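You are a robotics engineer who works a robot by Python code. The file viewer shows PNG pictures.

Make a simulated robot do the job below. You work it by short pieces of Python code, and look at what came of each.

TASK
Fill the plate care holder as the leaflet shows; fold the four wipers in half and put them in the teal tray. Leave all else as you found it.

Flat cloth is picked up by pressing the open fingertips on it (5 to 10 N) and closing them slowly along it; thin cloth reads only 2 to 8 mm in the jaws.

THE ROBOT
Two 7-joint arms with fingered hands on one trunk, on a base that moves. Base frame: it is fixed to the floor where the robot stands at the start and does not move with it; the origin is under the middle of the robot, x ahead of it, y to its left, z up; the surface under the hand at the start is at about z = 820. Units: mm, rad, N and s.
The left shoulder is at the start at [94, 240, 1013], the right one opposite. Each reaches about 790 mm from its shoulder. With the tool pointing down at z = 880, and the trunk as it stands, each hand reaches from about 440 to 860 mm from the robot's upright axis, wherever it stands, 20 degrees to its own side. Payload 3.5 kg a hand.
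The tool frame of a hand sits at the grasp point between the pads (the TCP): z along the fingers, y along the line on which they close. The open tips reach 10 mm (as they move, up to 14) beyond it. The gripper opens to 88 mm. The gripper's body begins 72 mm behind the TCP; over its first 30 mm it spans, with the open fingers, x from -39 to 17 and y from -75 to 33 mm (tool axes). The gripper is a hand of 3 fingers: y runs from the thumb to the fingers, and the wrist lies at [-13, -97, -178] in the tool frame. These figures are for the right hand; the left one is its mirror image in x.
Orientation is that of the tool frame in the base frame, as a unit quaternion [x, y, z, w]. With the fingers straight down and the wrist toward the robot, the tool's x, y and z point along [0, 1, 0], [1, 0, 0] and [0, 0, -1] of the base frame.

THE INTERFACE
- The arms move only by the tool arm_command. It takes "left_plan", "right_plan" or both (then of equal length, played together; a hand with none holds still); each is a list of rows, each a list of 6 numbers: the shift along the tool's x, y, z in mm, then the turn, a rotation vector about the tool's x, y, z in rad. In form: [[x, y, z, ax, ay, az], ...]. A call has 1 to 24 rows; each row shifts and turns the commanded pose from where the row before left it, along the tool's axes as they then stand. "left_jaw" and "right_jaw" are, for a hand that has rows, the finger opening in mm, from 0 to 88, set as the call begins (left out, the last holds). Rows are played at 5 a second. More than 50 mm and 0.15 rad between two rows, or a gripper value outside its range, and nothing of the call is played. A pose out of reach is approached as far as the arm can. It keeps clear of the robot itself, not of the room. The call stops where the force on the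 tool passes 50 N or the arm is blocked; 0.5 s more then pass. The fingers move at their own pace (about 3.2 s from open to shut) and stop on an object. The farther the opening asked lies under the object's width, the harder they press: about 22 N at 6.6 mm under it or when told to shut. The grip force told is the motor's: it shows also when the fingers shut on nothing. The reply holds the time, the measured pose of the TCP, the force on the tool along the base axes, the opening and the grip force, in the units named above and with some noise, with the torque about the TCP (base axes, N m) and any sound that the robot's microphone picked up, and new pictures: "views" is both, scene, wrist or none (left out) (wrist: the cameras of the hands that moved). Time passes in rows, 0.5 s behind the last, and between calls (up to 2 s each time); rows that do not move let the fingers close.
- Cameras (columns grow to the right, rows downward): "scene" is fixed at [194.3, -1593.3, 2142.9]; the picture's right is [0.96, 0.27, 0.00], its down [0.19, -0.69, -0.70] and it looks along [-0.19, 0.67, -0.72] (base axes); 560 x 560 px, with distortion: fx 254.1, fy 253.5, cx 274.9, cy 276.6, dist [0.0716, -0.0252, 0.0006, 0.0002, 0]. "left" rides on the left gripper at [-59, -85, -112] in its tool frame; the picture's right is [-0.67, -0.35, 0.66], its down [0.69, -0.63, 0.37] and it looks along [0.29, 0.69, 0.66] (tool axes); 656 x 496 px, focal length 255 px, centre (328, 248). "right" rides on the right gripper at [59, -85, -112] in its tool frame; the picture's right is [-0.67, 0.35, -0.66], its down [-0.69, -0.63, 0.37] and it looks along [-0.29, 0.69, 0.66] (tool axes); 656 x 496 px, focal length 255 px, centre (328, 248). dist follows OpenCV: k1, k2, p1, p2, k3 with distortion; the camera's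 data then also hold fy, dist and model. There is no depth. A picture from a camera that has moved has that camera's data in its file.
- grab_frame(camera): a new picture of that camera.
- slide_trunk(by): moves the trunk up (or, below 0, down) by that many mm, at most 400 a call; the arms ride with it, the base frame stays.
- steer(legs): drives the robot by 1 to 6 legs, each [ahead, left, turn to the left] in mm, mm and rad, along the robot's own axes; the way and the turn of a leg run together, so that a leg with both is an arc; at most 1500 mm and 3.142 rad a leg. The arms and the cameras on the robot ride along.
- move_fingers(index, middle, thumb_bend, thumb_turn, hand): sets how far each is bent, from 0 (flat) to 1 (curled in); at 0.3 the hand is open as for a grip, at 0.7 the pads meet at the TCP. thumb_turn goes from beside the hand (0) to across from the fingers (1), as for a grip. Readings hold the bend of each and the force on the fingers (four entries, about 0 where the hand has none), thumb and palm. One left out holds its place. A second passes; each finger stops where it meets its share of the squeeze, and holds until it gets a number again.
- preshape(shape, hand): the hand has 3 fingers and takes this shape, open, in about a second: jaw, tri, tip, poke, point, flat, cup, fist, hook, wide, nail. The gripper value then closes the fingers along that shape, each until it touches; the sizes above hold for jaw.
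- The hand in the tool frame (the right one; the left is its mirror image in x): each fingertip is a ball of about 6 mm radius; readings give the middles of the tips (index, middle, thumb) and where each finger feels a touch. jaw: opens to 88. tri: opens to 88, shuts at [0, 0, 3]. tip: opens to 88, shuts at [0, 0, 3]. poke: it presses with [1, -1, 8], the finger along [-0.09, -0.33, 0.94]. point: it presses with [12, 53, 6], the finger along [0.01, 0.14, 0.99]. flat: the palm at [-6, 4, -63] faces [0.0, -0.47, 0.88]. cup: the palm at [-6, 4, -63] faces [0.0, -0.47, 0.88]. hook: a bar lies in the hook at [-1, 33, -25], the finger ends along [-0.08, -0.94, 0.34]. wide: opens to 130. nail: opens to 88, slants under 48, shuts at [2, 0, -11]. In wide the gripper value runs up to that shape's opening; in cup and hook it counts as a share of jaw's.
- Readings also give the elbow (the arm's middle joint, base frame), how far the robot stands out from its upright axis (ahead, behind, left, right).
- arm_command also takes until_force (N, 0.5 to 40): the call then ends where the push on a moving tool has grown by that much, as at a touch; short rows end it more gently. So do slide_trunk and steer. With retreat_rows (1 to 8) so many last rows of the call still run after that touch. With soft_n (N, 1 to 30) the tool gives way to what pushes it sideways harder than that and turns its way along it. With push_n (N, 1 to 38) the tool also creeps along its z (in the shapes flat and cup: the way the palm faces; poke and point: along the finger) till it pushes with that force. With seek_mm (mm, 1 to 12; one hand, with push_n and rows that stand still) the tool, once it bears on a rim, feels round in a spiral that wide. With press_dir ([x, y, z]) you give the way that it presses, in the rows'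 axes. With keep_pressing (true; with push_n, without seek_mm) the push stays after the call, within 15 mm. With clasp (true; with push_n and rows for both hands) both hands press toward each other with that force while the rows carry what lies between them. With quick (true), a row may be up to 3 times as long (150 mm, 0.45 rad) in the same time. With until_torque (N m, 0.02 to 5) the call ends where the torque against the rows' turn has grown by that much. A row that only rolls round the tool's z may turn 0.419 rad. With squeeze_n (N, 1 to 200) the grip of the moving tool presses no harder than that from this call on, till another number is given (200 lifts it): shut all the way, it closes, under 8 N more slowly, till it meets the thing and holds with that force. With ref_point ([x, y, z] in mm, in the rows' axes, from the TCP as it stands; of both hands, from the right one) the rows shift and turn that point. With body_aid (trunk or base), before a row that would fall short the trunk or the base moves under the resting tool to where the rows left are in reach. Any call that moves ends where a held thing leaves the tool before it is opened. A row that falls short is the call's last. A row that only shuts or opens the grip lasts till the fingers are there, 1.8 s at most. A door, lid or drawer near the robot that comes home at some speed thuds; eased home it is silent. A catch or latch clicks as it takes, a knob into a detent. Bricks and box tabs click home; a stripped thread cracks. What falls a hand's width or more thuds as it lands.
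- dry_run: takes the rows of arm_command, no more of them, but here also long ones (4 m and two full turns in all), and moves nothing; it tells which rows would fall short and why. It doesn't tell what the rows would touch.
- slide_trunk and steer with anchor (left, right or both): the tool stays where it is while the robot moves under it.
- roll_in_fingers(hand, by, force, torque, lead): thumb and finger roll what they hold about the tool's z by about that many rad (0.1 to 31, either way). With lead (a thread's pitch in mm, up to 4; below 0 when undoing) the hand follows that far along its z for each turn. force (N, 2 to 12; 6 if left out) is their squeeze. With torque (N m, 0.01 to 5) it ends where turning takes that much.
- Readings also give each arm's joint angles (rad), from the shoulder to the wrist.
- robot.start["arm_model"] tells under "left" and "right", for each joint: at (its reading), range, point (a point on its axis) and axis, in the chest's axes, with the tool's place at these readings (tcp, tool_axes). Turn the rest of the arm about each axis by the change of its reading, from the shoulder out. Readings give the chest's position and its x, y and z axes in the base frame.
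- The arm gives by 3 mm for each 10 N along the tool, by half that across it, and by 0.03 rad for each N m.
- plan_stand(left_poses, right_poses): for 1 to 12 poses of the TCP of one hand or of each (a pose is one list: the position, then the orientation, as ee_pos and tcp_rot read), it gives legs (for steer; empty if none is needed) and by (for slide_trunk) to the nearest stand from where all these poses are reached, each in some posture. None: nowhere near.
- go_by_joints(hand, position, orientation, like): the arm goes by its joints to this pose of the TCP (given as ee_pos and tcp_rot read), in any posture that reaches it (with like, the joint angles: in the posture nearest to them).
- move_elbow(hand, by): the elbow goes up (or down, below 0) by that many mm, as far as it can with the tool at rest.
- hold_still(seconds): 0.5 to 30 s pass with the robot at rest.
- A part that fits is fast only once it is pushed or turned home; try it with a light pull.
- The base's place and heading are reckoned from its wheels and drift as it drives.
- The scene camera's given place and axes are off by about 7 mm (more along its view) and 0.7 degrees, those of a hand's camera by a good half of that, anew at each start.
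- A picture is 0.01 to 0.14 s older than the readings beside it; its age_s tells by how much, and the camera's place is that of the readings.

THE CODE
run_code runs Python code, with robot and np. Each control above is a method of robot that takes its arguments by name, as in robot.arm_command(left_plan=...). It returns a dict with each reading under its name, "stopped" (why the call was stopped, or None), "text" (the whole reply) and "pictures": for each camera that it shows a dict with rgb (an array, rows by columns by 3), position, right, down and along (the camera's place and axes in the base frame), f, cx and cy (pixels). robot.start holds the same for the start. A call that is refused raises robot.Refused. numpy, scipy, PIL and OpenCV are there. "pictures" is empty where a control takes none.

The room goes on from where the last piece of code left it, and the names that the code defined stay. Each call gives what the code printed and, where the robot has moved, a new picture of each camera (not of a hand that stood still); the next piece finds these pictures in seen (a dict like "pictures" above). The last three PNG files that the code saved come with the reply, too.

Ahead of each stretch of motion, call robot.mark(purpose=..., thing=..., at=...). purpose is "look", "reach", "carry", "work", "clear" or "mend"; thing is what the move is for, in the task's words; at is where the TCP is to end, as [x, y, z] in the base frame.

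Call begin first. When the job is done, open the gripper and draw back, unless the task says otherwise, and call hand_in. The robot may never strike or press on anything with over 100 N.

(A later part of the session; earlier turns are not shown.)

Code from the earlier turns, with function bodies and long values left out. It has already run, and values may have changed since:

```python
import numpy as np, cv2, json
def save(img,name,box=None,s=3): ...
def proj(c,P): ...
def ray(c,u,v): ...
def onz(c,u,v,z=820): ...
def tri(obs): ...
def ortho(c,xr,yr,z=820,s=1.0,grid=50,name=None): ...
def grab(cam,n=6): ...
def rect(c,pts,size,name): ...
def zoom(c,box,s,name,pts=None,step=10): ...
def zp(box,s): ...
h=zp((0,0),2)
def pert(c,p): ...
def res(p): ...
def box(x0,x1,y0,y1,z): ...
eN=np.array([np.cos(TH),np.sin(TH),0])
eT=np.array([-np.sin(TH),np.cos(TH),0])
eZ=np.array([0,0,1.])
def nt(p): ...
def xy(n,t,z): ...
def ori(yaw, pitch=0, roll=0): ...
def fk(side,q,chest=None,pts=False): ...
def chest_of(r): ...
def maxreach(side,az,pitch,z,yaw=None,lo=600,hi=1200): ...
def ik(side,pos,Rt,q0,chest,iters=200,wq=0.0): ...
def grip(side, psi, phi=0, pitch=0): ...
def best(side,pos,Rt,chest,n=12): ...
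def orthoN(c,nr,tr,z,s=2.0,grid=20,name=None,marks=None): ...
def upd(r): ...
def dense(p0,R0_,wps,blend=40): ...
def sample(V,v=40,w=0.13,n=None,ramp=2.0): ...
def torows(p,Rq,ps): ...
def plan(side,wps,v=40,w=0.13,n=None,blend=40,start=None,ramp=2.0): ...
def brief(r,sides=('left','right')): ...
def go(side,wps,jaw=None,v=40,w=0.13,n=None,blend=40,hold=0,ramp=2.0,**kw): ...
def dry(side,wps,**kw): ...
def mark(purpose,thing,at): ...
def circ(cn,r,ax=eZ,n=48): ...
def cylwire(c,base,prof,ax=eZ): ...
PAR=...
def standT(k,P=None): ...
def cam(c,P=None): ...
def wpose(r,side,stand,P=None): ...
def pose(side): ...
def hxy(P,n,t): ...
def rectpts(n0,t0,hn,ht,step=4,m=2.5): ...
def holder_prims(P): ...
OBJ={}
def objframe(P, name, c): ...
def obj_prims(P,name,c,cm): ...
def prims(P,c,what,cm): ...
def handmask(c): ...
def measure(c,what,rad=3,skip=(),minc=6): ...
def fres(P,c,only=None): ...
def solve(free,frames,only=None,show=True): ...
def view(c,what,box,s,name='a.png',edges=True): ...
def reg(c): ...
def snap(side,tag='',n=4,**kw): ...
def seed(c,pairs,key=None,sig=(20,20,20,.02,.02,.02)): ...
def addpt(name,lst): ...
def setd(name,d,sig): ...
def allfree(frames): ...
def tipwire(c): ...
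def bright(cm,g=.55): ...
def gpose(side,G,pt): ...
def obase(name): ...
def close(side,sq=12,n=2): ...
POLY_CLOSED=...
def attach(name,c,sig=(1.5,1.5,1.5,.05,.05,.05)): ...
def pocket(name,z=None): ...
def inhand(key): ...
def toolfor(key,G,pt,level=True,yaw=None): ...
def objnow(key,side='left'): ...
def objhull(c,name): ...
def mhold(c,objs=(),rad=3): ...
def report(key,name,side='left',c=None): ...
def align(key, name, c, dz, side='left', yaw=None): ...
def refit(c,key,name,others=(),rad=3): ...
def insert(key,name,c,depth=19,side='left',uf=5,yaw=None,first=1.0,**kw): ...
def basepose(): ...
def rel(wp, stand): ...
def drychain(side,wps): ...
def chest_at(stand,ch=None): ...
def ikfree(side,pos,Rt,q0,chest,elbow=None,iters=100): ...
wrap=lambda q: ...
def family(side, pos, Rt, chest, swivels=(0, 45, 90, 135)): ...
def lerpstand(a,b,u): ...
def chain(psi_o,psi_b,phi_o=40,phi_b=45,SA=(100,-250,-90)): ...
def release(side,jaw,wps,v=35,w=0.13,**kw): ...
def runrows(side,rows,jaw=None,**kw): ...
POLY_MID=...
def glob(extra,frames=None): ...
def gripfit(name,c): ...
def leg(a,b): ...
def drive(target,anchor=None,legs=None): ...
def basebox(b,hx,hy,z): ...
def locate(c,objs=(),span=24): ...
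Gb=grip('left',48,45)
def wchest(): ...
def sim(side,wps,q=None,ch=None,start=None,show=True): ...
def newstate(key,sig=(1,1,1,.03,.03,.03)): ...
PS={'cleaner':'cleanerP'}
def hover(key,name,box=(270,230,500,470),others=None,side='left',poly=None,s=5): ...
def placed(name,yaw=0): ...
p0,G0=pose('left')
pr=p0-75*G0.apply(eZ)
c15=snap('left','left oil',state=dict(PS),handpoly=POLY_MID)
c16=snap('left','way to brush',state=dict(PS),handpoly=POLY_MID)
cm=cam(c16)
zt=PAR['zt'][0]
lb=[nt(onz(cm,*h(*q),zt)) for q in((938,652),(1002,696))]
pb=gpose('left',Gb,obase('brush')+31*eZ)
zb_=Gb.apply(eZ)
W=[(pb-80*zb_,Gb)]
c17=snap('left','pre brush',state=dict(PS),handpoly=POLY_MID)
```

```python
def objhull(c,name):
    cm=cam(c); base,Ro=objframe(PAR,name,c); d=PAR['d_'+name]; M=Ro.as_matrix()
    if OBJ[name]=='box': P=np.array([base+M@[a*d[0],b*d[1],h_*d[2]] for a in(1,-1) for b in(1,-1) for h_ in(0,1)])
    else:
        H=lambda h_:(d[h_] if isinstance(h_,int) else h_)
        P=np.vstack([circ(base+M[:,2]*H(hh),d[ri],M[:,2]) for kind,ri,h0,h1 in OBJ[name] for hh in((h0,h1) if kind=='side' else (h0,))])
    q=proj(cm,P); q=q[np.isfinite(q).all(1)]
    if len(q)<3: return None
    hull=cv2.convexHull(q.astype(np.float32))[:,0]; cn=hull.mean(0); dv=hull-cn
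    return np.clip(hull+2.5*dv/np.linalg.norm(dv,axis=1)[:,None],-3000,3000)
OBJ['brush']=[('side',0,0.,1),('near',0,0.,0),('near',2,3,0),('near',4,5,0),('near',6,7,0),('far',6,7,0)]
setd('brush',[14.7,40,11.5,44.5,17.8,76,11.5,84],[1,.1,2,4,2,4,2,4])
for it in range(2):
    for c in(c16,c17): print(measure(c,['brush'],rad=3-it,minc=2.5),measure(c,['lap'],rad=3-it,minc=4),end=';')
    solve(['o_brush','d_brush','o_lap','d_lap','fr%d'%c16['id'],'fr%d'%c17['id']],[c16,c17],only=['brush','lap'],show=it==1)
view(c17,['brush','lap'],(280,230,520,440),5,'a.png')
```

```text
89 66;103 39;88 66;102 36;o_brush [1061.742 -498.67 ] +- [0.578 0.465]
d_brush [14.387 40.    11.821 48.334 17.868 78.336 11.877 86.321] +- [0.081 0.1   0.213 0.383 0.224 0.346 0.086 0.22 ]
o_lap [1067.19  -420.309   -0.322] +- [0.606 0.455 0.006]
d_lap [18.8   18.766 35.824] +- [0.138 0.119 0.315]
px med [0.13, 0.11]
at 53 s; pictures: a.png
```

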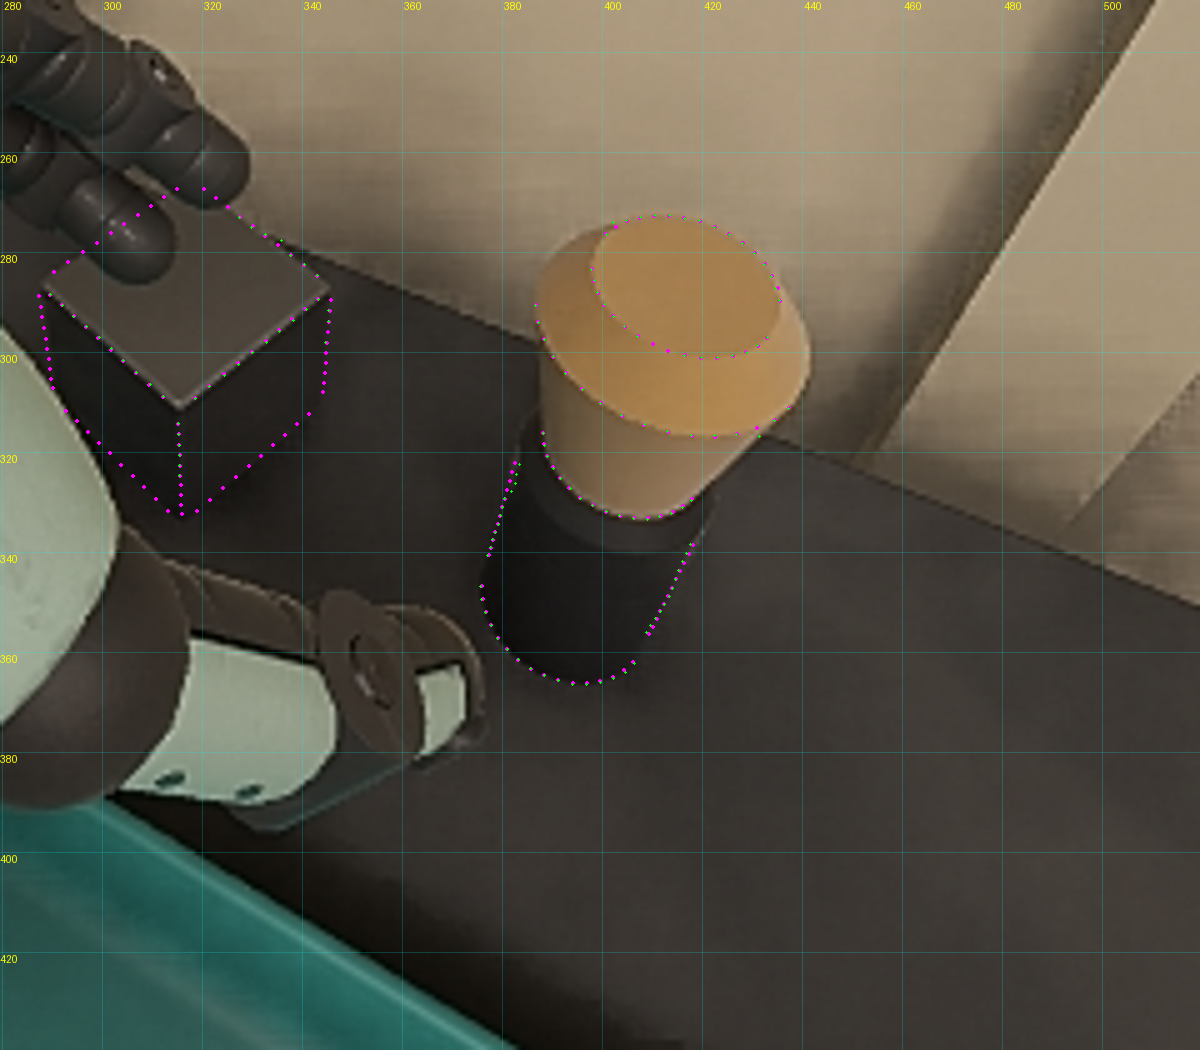

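```python
def gpose(side,G,pt): return np.asarray(pt)-G.apply([1.2 if side=='left' else -1.2,-1.3,3])
pb=gpose('left',Gb,obase('brush')+34*eZ)
mark('reach','brush',pb)
r=go('left',[(pb,Gb)],v=25,jaw=50)
r=close('left',12,3)
c18=snap('left','closed brush',handpoly=POLY_CLOSED)
zoom(bright(cam(c18),.7),(250,200,450,420),5,'a.png',cylwire(cam(c18),obase('brush'),[(14.4,0,44),(17.9,78,78.3),(11.9,86.3,86.3)]),20)
```

```text
t 54.7 stopped: None
left nt [1065.4 -485.5  862.6] F [-1.2, -1.7, -1.2] w 50.0 g 0.1 ff [0.0, 0.0, 0.0, 0.0, 0.0, 0.0] elbow [ 647. -326.  972.] q [-0.035, 1.408, 0.607, 0.782, 0.864, -1.1, 2.243]
{"left joints allow a turn about the tool's z of": [1.571, -0.349]}
t 57.0 stopped: None
left nt [1065.1 -485.3  862.5] F [-1.4, -1.6, -1.4] w 19.7 g 10.6 ff [7.2, 2.7, 0.0, 0.1, 9.7, 0.1] elbow [ 647. -325.  971.] q [-0.037, 1.407, 0.609, 0.785, 0.864, -1.101, 2.244]
{'left_mean force': [-1.3, -1.75, -1.34], 'left_touch': [[-6.5, 12.7, 4.5], [7.5, 11.1, 5.1], [0.3, -16.1, 3.7]], 'right_mean force': [-0.01, 0.6, -0.3], "left joints allow a turn about the tool's z of": [1.571, -0.349]}
[[-5.5, 15.8, 5.0], [10.2, 15.3, 2.3], [0.1, -19.5, 3.3]]
at 57 s; pictures: scene, left, a.png
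```

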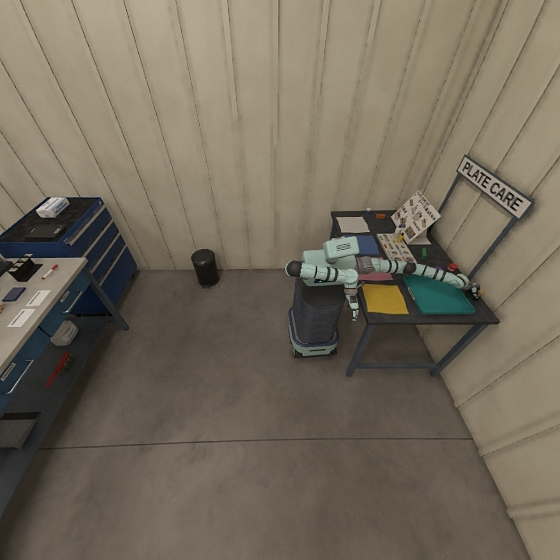

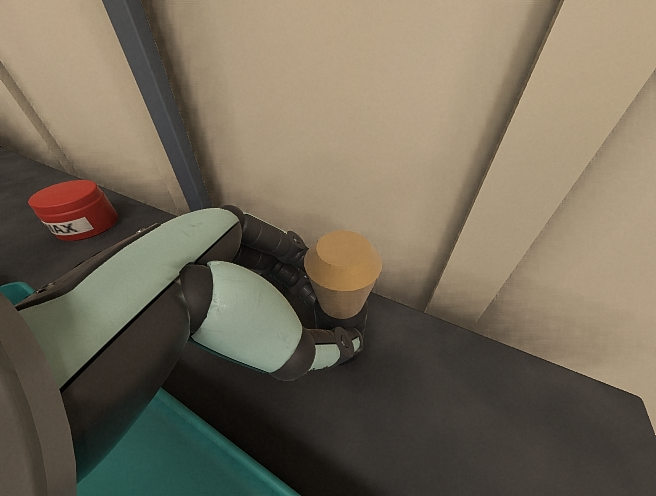

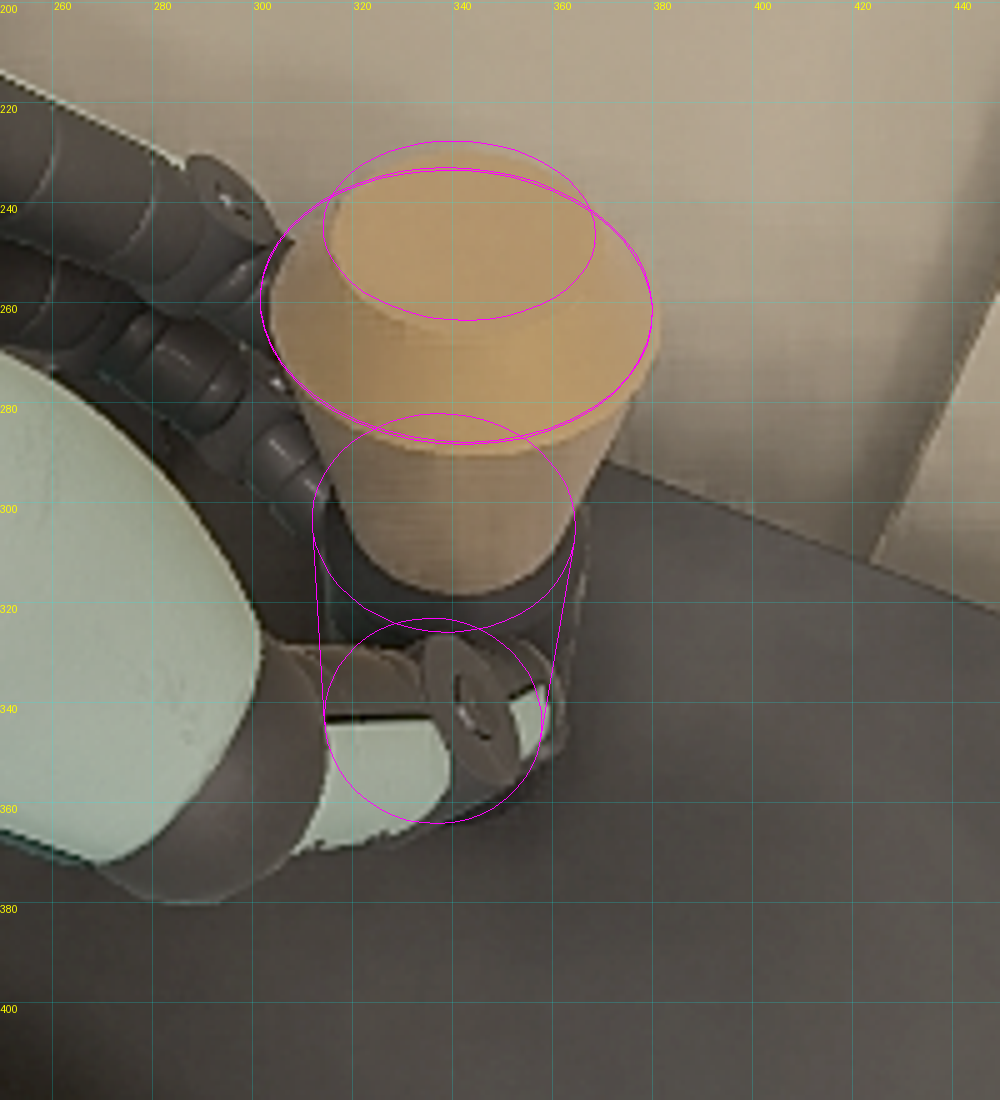

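```python
POLY_TIGHT=np.array([(0,290),(60,250),(150,218),(215,200),(250,205),(300,222),(308,244),(300,262),(312,296),(312,324),(358,322),(364,335),(363,350),(352,360),(336,368),(290,385),(190,350),(80,496),(0,496)],np.int32)
c18['handpoly']=POLY_TIGHT
kb=gripfit('brush',c18)
solve(['o_brush','o_brushG','d_brush'],[c16,c17,c18],only=['brush'])
def reattach(name,c):
    old=PAR['o_'+name]; PAR['o_'+name]=PAR['o_'+name+'G']; key=attach(name,c); PAR['o_'+name]=old; return key
kb=reattach('brush',c18)
view(c18,['brush'],(250,200,450,420),5,'b.png')
p0,G0=pose('left'); Gbp=grip('left',80,45)
ph,Gh=toolfor(kb,Gbp,pocket('brush',7))
W=[(p0+68*eZ-20*eN,G0,45),(ph+38*eZ-12*eN-45*eT,Gh,40),(ph,Gh)]
sim('left',W+[(ph-22*eZ,Gh)])
mark('carry','brush',toolfor(kb,Gbp,pocket('brush',-15))[0])
r=go('left',W,v=42)
kb,c19=hover(kb,'brush',box=(250,200,480,440),poly=POLY_TIGHT)
```

```text
moved [-0.933 -1.327]
o_brush [1061.785 -498.688] +- [0.114 0.062]
o_brushG [1060.898 -499.978] +- [0.131 0.088]
d_brush [14.377 40.    11.736 48.311 17.824 78.206 11.871 86.16 ] +- [0.065 0.1   0.183 0.314 0.162 0.243 0.06  0.121]
px med [0.13, 0.14, 0.29]
sim [1042. -497.  931.] err 0.1 q [-0.22  1.44  0.86  0.96  0.96 -1.33  2.29] elbow [ 647. -311.  995.] lowest 976
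sim [784.   0. 928.] err 0.0 q [-0.85  0.2   1.76  1.89  1.11 -1.64  2.22] elbow [381. -54. 911.] lowest 910
sim [796.  45. 890.] err 0.0 q [-0.8   0.19  1.75  1.7   1.01 -1.43  2.02] elbow [383. -60. 897.] lowest 897
sim [796.  45. 868.] err 0.0 q [-0.76  0.17  1.73  1.7   0.95 -1.38  2.  ] elbow [380. -65. 884.] lowest 884
t 61.6 stopped: None
left nt [789.1  51.5 889.9] F [-0.1, -0.7, -2.5] w 20.9 g 11.8 ff [9.4, 3.0, 0.1, 0.0, 12.5, 0.1] elbow [374. -54. 903.] q [-0.826, 0.176, 1.705, 1.717, 0.993, -1.393, 2.056]
{'left_touch': [[-6.2, 13.0, 3.9], [7.4, 11.7, 5.1], [-0.2, -16.0, 2.8]], "left joints allow a turn about the tool's z of": [0.873, -0.873]}
(73, 88) inhand [22.789 -1.665 28.599 -0.031 -0.026  0.   ] fr [-0.419 -0.667  0.665  0.002  0.001  0.001]
bottom-pocket (n,t,z) [-0.12 -0.3   7.83] axis [-0.046  0.008  0.999] yaw 32.45 holder yaw -0.35
at 62 s; pictures: scene, left, b.png, a.png
```

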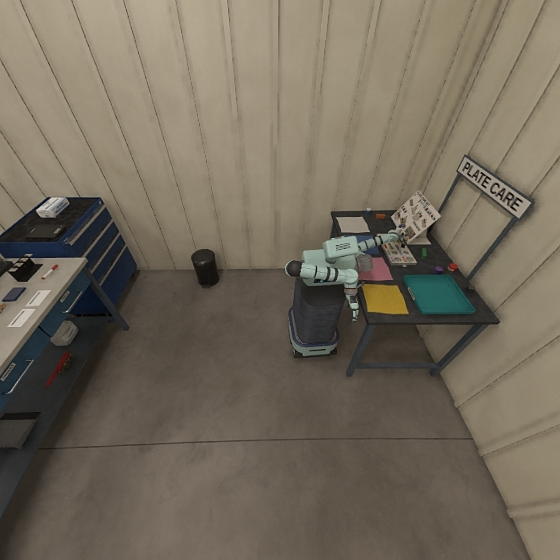

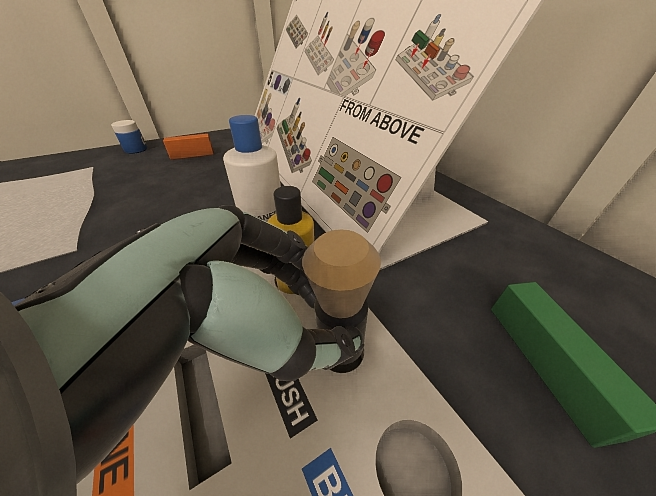

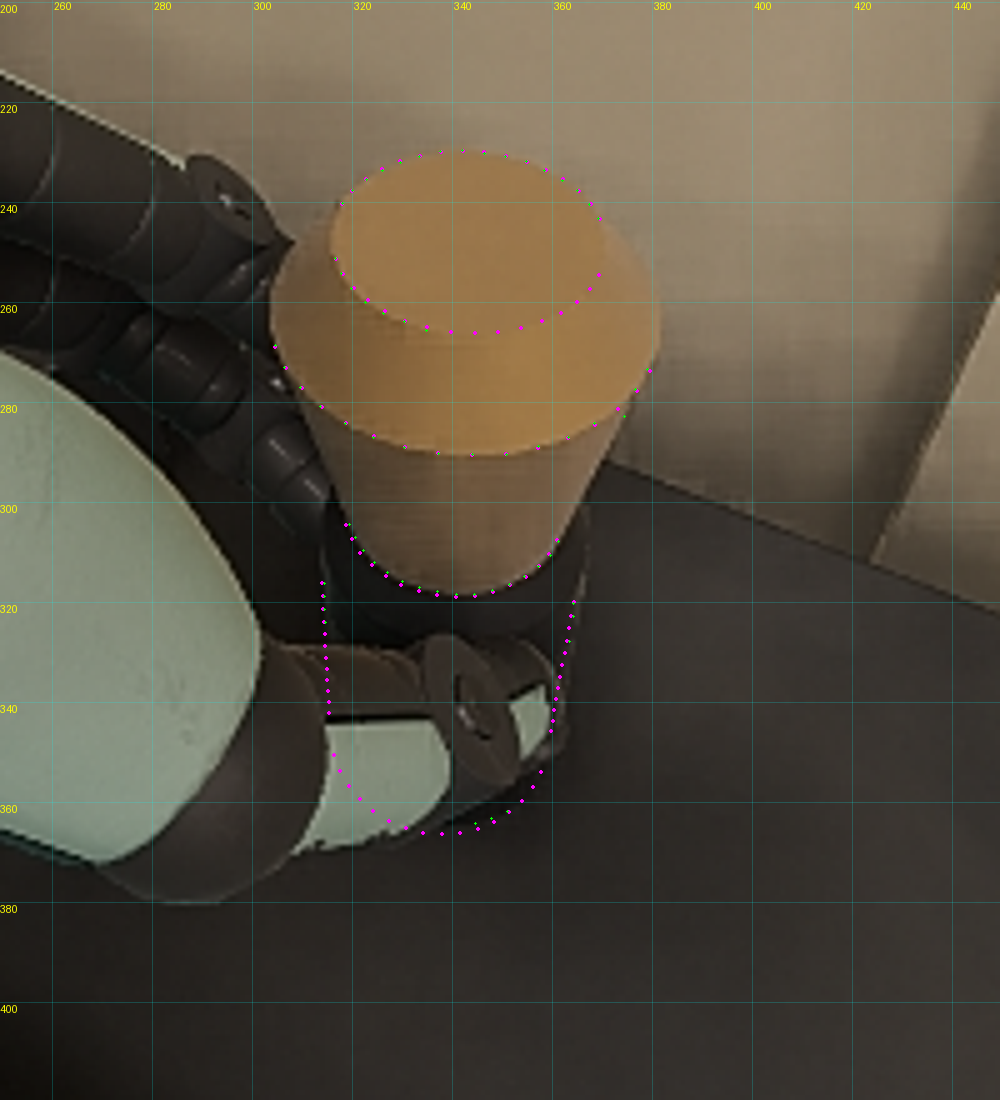

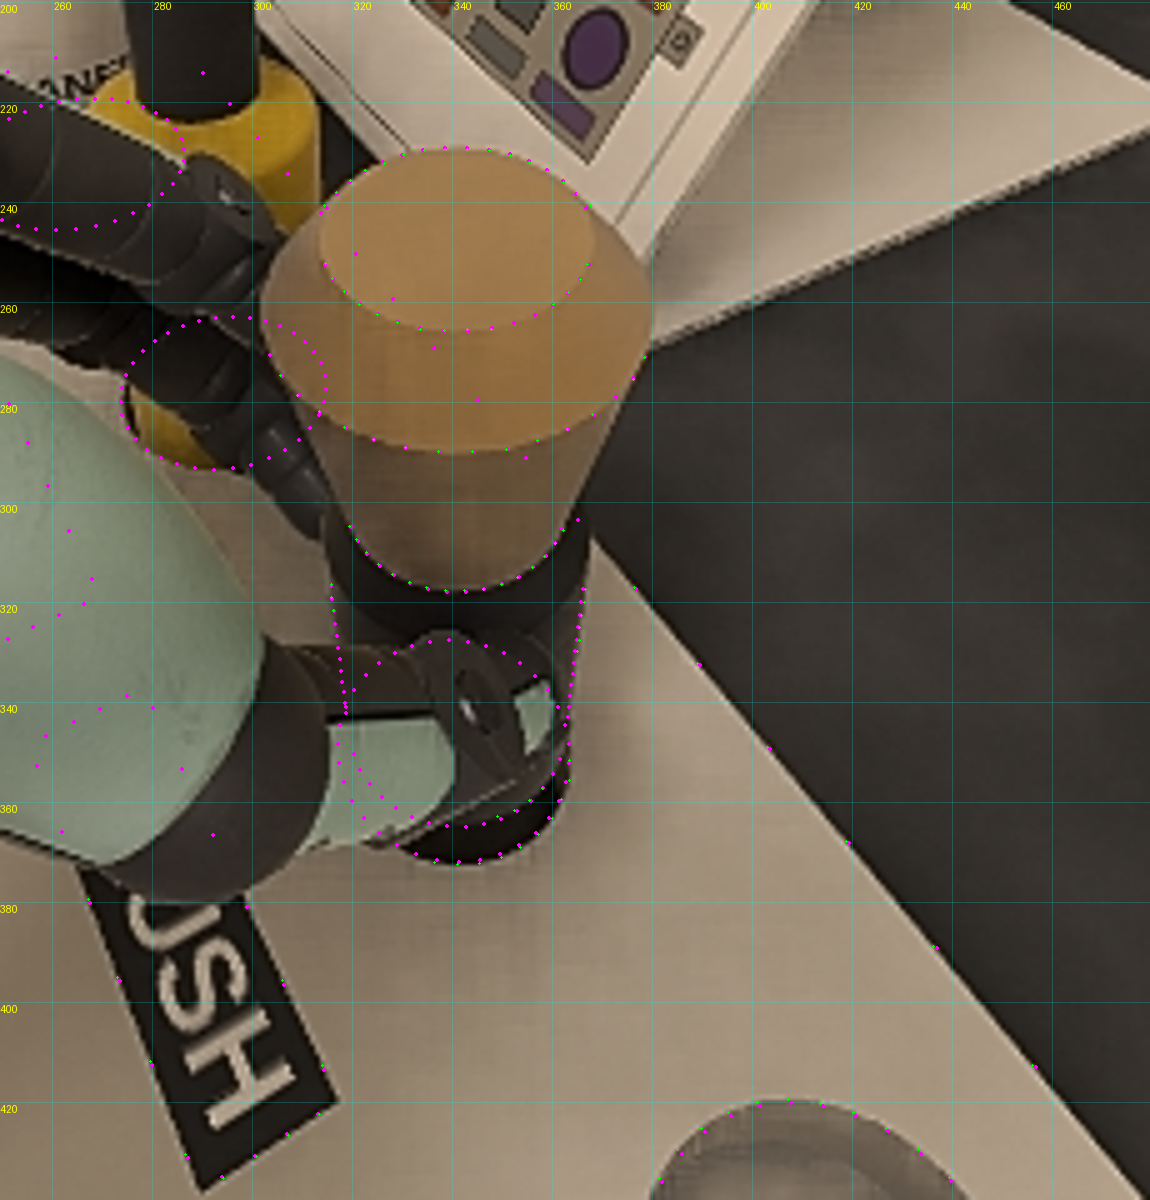

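```python
r=upd(robot.move_elbow(hand='left',by=35)); brief(r,('left',))
kb,c20=hover(kb,'brush',box=(250,200,480,440),poly=POLY_TIGHT)
p1,G1=align(kb,'brush',c20,2.5)
r=go('left',[(p1,G1)],n=3)
kb,c21=hover(kb,'brush',box=(250,200,480,440),poly=POLY_TIGHT)
```

```text
t 62.3 stopped: None
left nt [789.   51.3 889.8] F [-0.4, -1.0, -2.7] w 20.9 g 12.4 ff [9.4, 3.1, 0.0, 0.0, 12.3, 0.0] elbow [361. -40. 937.] q [-0.962, 0.169, 1.557, 1.717, 1.014, -1.285, 2.152]
{'left_touch': [[-6.2, 12.7, 3.8], [6.8, 11.2, 5.1], [-1.5, -16.7, 3.6]]}
(77, 87) inhand [22.68  -1.316 28.794 -0.03  -0.03   0.   ] fr [-0.41  -0.765  0.723  0.002  0.     0.001]
bottom-pocket (n,t,z) [-0.04 -0.27  7.67] axis [-0.049  0.006  0.999] yaw 32.57 holder yaw -0.35
bottom-pocket (n,t,z) [-0.04 -0.27  7.67] axis [-0.049  0.006  0.999] yaw 32.57 holder yaw -0.35
t 63.4 stopped: None
left nt [790.9  50.9 884.8] F [0.3, -1.6, -2.5] w 20.9 g 11.9 ff [9.4, 3.1, 0.0, 0.0, 12.5, 0.1] elbow [374. -46. 924.] q [-0.904, 0.197, 1.62, 1.693, 1.035, -1.384, 2.101]
{'left_touch': [[-5.0, 13.2, 3.6], [7.5, 11.2, 4.6], [-0.8, -16.4, 2.9]], "left joints allow a turn about the tool's z of": [0.873, -0.873]}
(77, 78) inhand [22.793 -1.634 28.783 -0.031 -0.029  0.   ] fr [-0.379 -0.601  0.552  0.001  0.001  0.002]
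bottom-pocket (n,t,z) [-0.04 -0.86  2.43] axis [0.001 0.003 1.   ] yaw 32.47 holder yaw -0.35
at 63 s; pictures: scene, left, a.png
```

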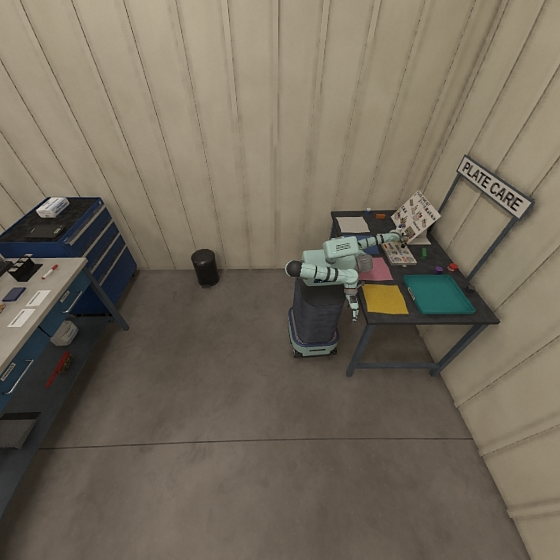

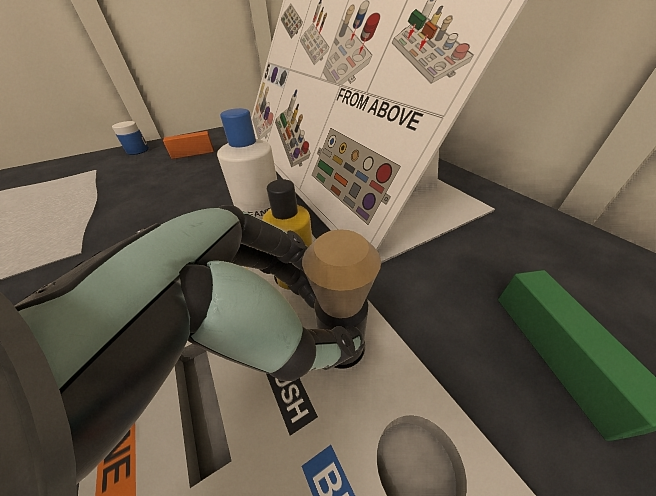

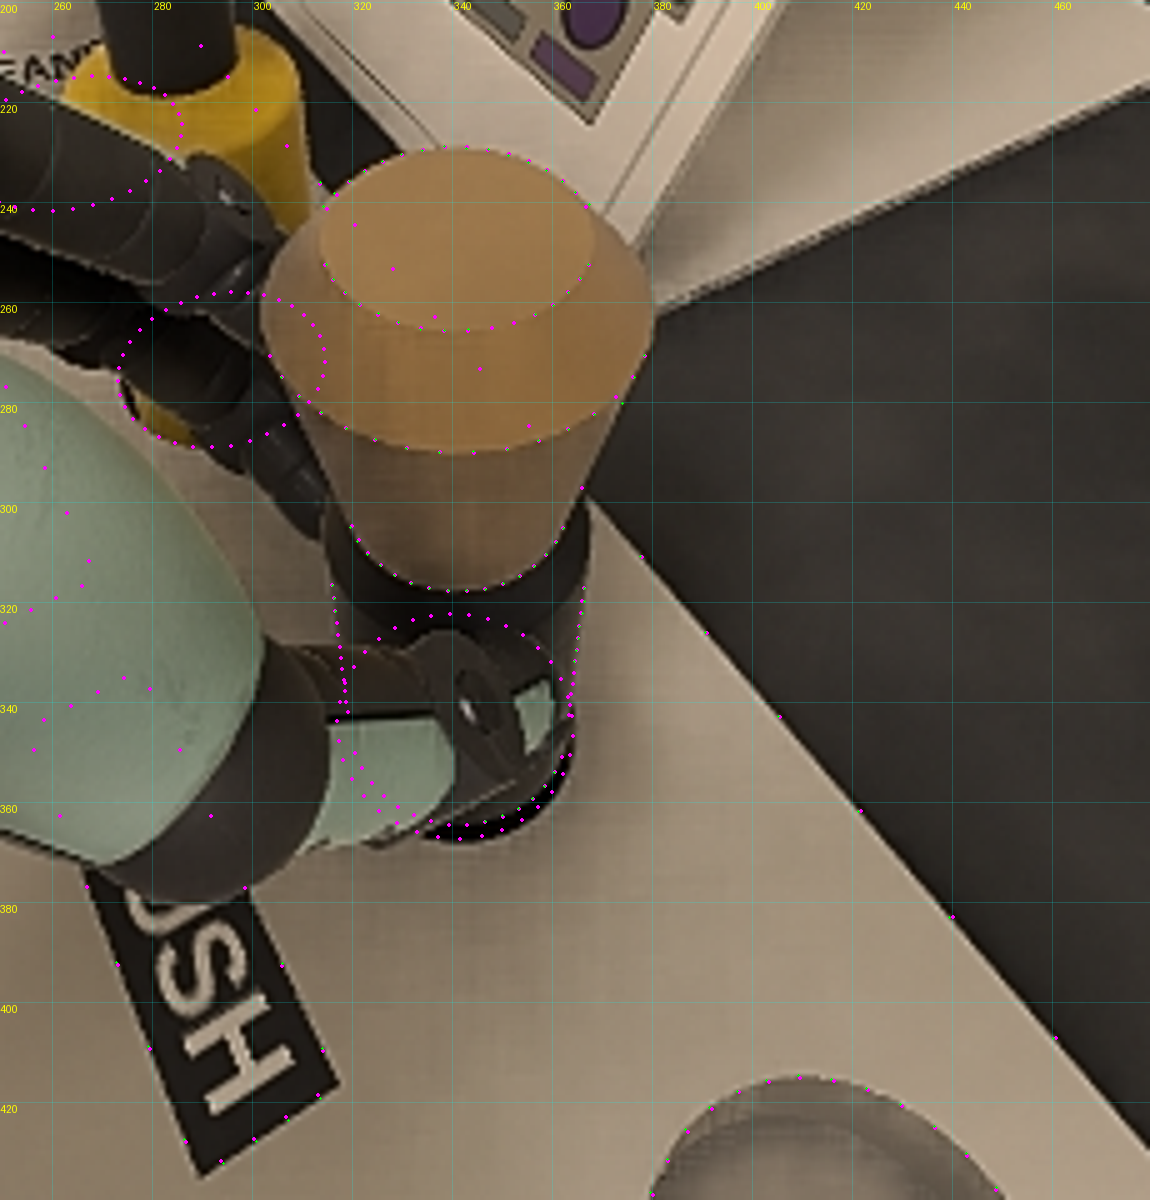

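```python
r=insert(kb,'brush',c21,17.5)
c22=snap('left','in brush',state={**PS,'brush':kb},handpoly=POLY_TIGHT)
view(c22,['brush','holder'],(250,200,480,440),5,'a.png')
```

```text
bottom-pocket (n,t,z) [-0.04 -0.86  2.43] axis [0.001 0.003 1.   ] yaw 32.47 holder yaw -0.35
t 65.5 stopped: stopped in row 7 (left hand): the force on the tool changed by as much as was asked; the commanded pose now lies on the row's line, as far along as the tool got
left nt [790.9  52.1 868.5] F [0.4, -2.2, -0.5] w 21.1 g 12.3 ff [10.4, 2.7, 0.1, 0.0, 13.2, 0.1] elbow [377. -56. 900.] q [-0.82, 0.187, 1.663, 1.688, 0.974, -1.393, 2.047]
{'left_touch': [[-3.6, 13.1, 2.4], [7.0, 11.1, 5.1], [-0.8, -16.1, 2.4]], "left joints allow a turn about the tool's z of": [0.873, -0.873], 'stopped in row 7 (left hand)': "the force on the tool changed by as much as was asked; the commanded pose now lies on the row's line, as far along as the tool got"}
depth reached -13.9
at 66 s; pictures: scene, left, a.png
```

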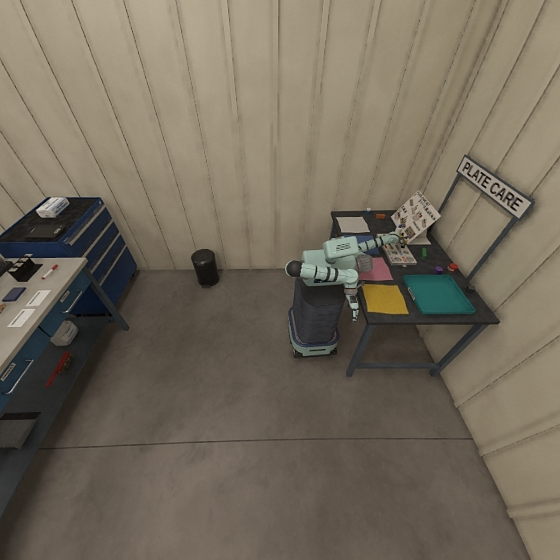

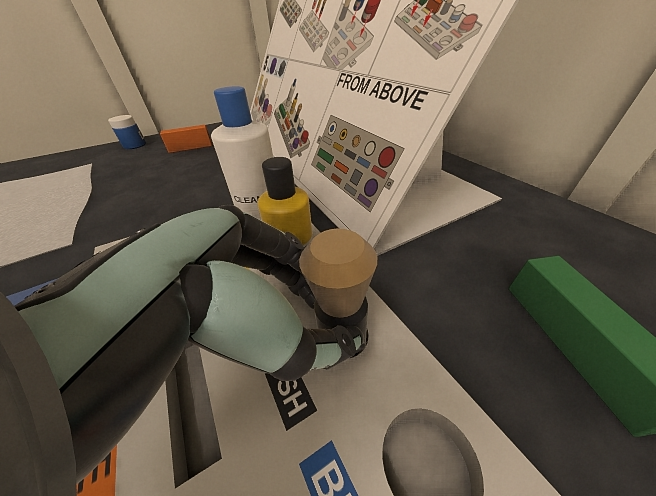

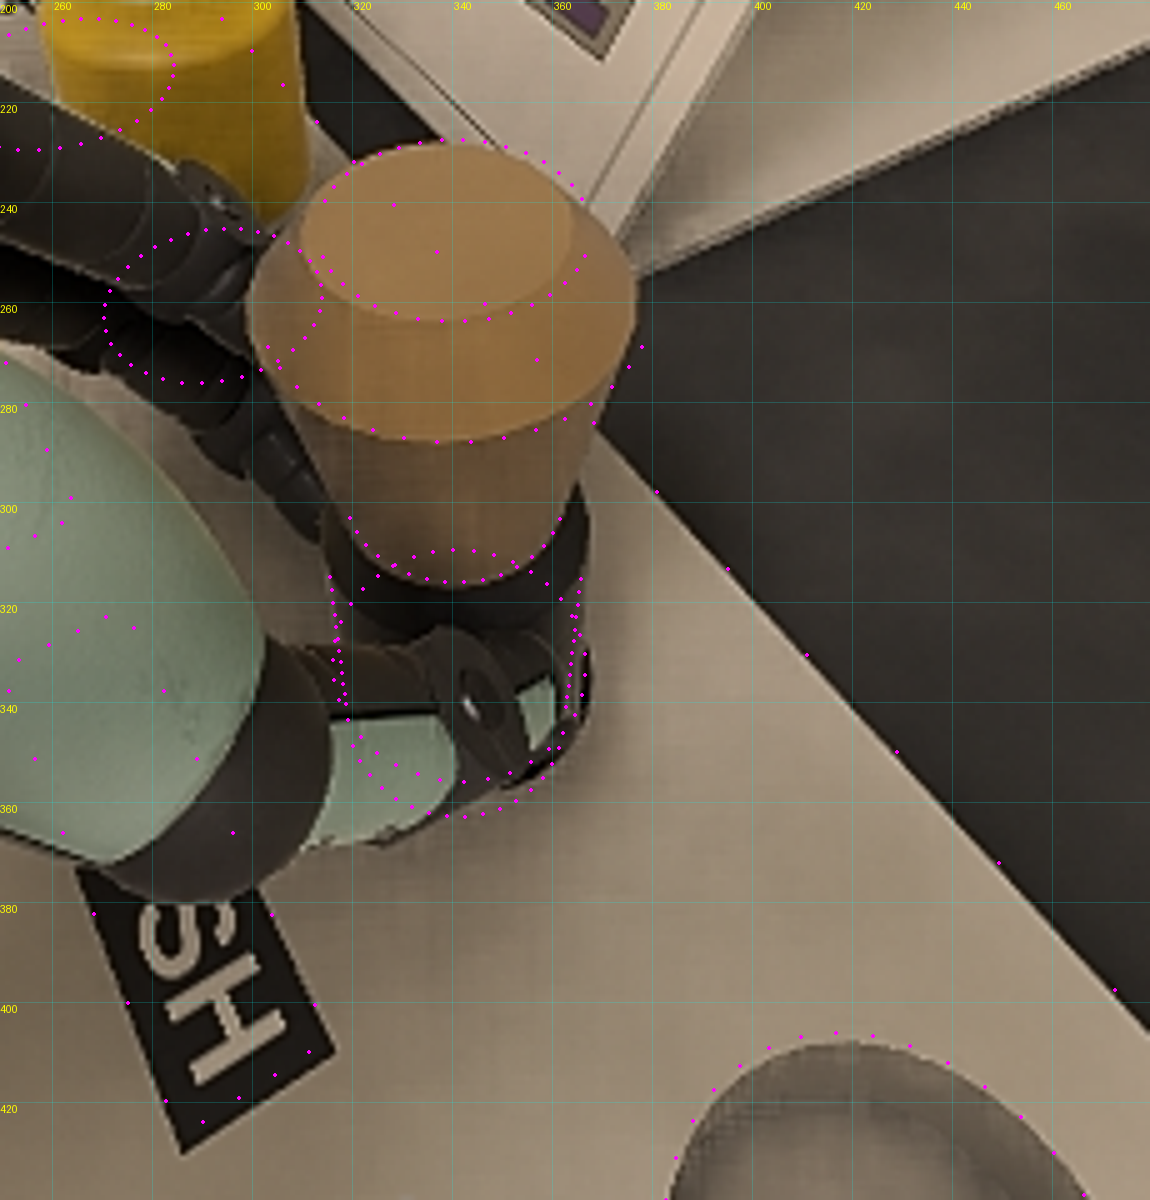

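```python
placed('brush')
OBJ['wax']=[('side',0,0.,1),('near',0,0.,0),('far',0,1,0),('near',0,1,0)]
PAR['o_wax']=np.array([1060.,-208.])
for it in range(2):
    for c in(c16,c18): print(measure(c,['wax'],rad=4-2*it,minc=4),end=' ')
    solve(['o_wax','d_wax'],[c16,c18],only=['wax'],show=it==1)
view(c18,['wax'],(15,165,135,255),9,'a.png')
Gw=grip('left',58,36); pw=gpose('left',Gw,obase('wax')+28.5*eZ); zw=Gw.apply(eZ)
p0,G0=pose('left'); pr=p0-72*G0.apply(eZ)
W=[(pr,G0),(xy(755,-70,945),grip('left',68,40),70),(pw-75*zw,Gw),(pw,Gw),(pw+55*eZ-15*eN,Gw),(xy(797,-106,890),grip('left',70,36)),(xy(797,-106,862),grip('left',70,36))]
drychain('left',W);_=sim('left',W)
```

```text
45 65 41 72 o_wax [1062.112 -209.086] +- [0.167 0.304]
d_wax [26.716 36.305] +- [0.136 0.192]
px med [0.17, 0.53]
every row is in reach
left fingertips at the last pose, as now bent (base frame): [[794.0, 155.0, 862.0], [784.0, 153.0, 854.0], [790.0, 119.0, 860.0]]
sim [747.  52. 922.] err 0.0 q [-0.94  0.09  1.74  1.82  1.16 -1.5   2.06] elbow [341. -44. 928.] lowest 904
sim [755. -70. 945.] err 0.0 q [-0.99  0.16  1.7   2.09  1.33 -1.67  2.22] elbow [355. -39. 948.] lowest 904
sim [1025. -184.  918.] err 0.0 q [-0.74  1.08  1.45  0.94  1.09 -1.29  1.85] elbow [ 598. -172.  991.] lowest 904
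sim [1062. -208.  857.] err 0.1 q [-0.52  1.24  1.24  0.57  0.99 -1.04  1.71] elbow [ 626. -232.  981.] lowest 904
sim [1047. -208.  912.] err 0.2 q [-0.67  1.2   1.39  0.77  1.06 -1.23  1.81] elbow [ 617. -205.  998.] lowest 904
sim [ 797. -106.  890.] err 0.0 q [-0.91  0.3   1.52  2.03  1.18 -1.75  2.39] elbow [406. -50. 933.] lowest 904
sim [ 797. -106.  862.] err 0.2 q [-0.86  0.27  1.48  2.03  1.09 -1.7   2.36] elbow [400. -55. 914.] lowest 904
at 66 s; pictures: scene, a.png
```

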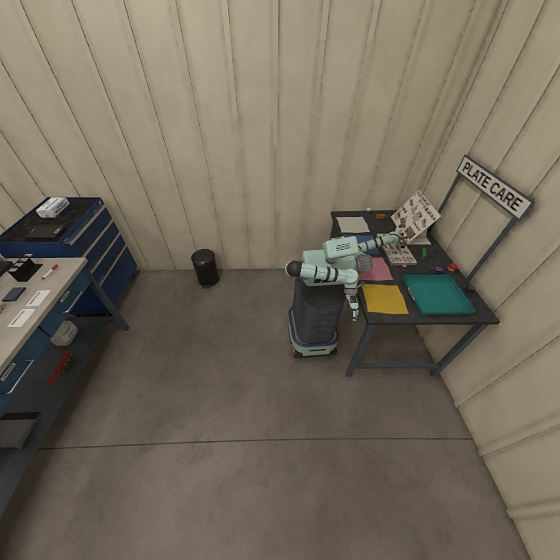

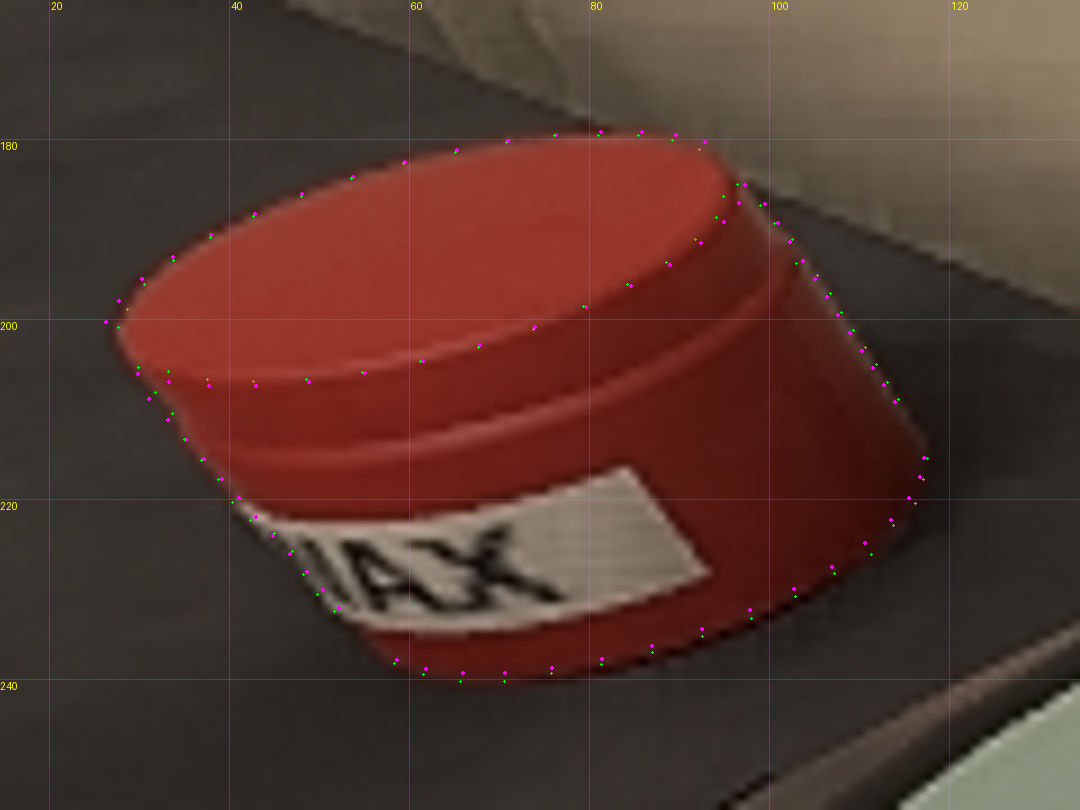

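```python
OBJ['wax']=[('side',0,0.,3),('near',0,0.,0),('far',2,1,0),('near',2,1,0)]; setd('wax',[27,36.3,25.8,26],[1.5,3,2,.1])
Gw=grip('left',60,40); pw=gpose('left',Gw,obase('wax')+26.5*eZ); zw=Gw.apply(eZ)
mark('clear','brush',pr)
r=release('left',46,[(pr,G0)],v=30)
c23=snap('left','left brush',state=dict(PS),handpoly=POLY_MID)
mark('reach','wax tin',pw)
r=go('left',[(xy(760,-75,945),grip('left',70,42),70),(pw-75*zw,Gw)],v=42,jaw=76)
c24=snap('left','pre wax',state=dict(PS))
for it in range(2):
    for c in(c16,c18,c24): print(measure(c,['wax'],rad=4-2*it,minc=4),end=' ')
    solve(['o_wax','d_wax']+['fr%d'%c['id'] for c in(c16,c18,c24)],[c16,c18,c24],only=['wax'],show=it==1)
view(c24,['wax'],(280,230,520,440),5,'a.png'); save(c23['rgb'],'b.png',None,1.5); print(PAR['fr%d'%c24['id']])
```

```text
t 68.1 stopped: None
left nt [742.8  59.3 921.4] F [-0.3, -0.6, -2.7] w 45.9 g 0.0 ff [0.1, 0.1, 0.0, 0.0, 0.0, 0.1] elbow [354. -54. 900.] q [-0.826, 0.117, 1.861, 1.815, 1.145, -1.597, 2.0]
{"left joints allow a turn about the tool's z of": [3.142, -0.873]}
t 71.1 stopped: None
left nt [1019.3 -172.4  913.5] F [-0.8, -2.0, -2.4] w 78.4 g 0.1 ff [0.1, 0.1, 0.0, 0.0, 0.0, 0.1] elbow [ 588. -162.  961.] q [-0.649, 0.998, 1.515, 1.065, 0.965, -1.337, 1.916]
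{"left joints allow a turn about the tool's z of": [0.873, -0.698]}
44 70 63 40 72 59 o_wax [1062.28  -208.466] +- [0.465 0.469]
d_wax [27.099 36.81  25.651 26.   ] +- [0.093 0.224 0.1   0.1  ]
px med [0.12, 0.17, 0.11]
[-0.039  0.149 -0.388 -0.001  0.    -0.   ]
at 71 s; pictures: scene, left, a.png, b.png
```

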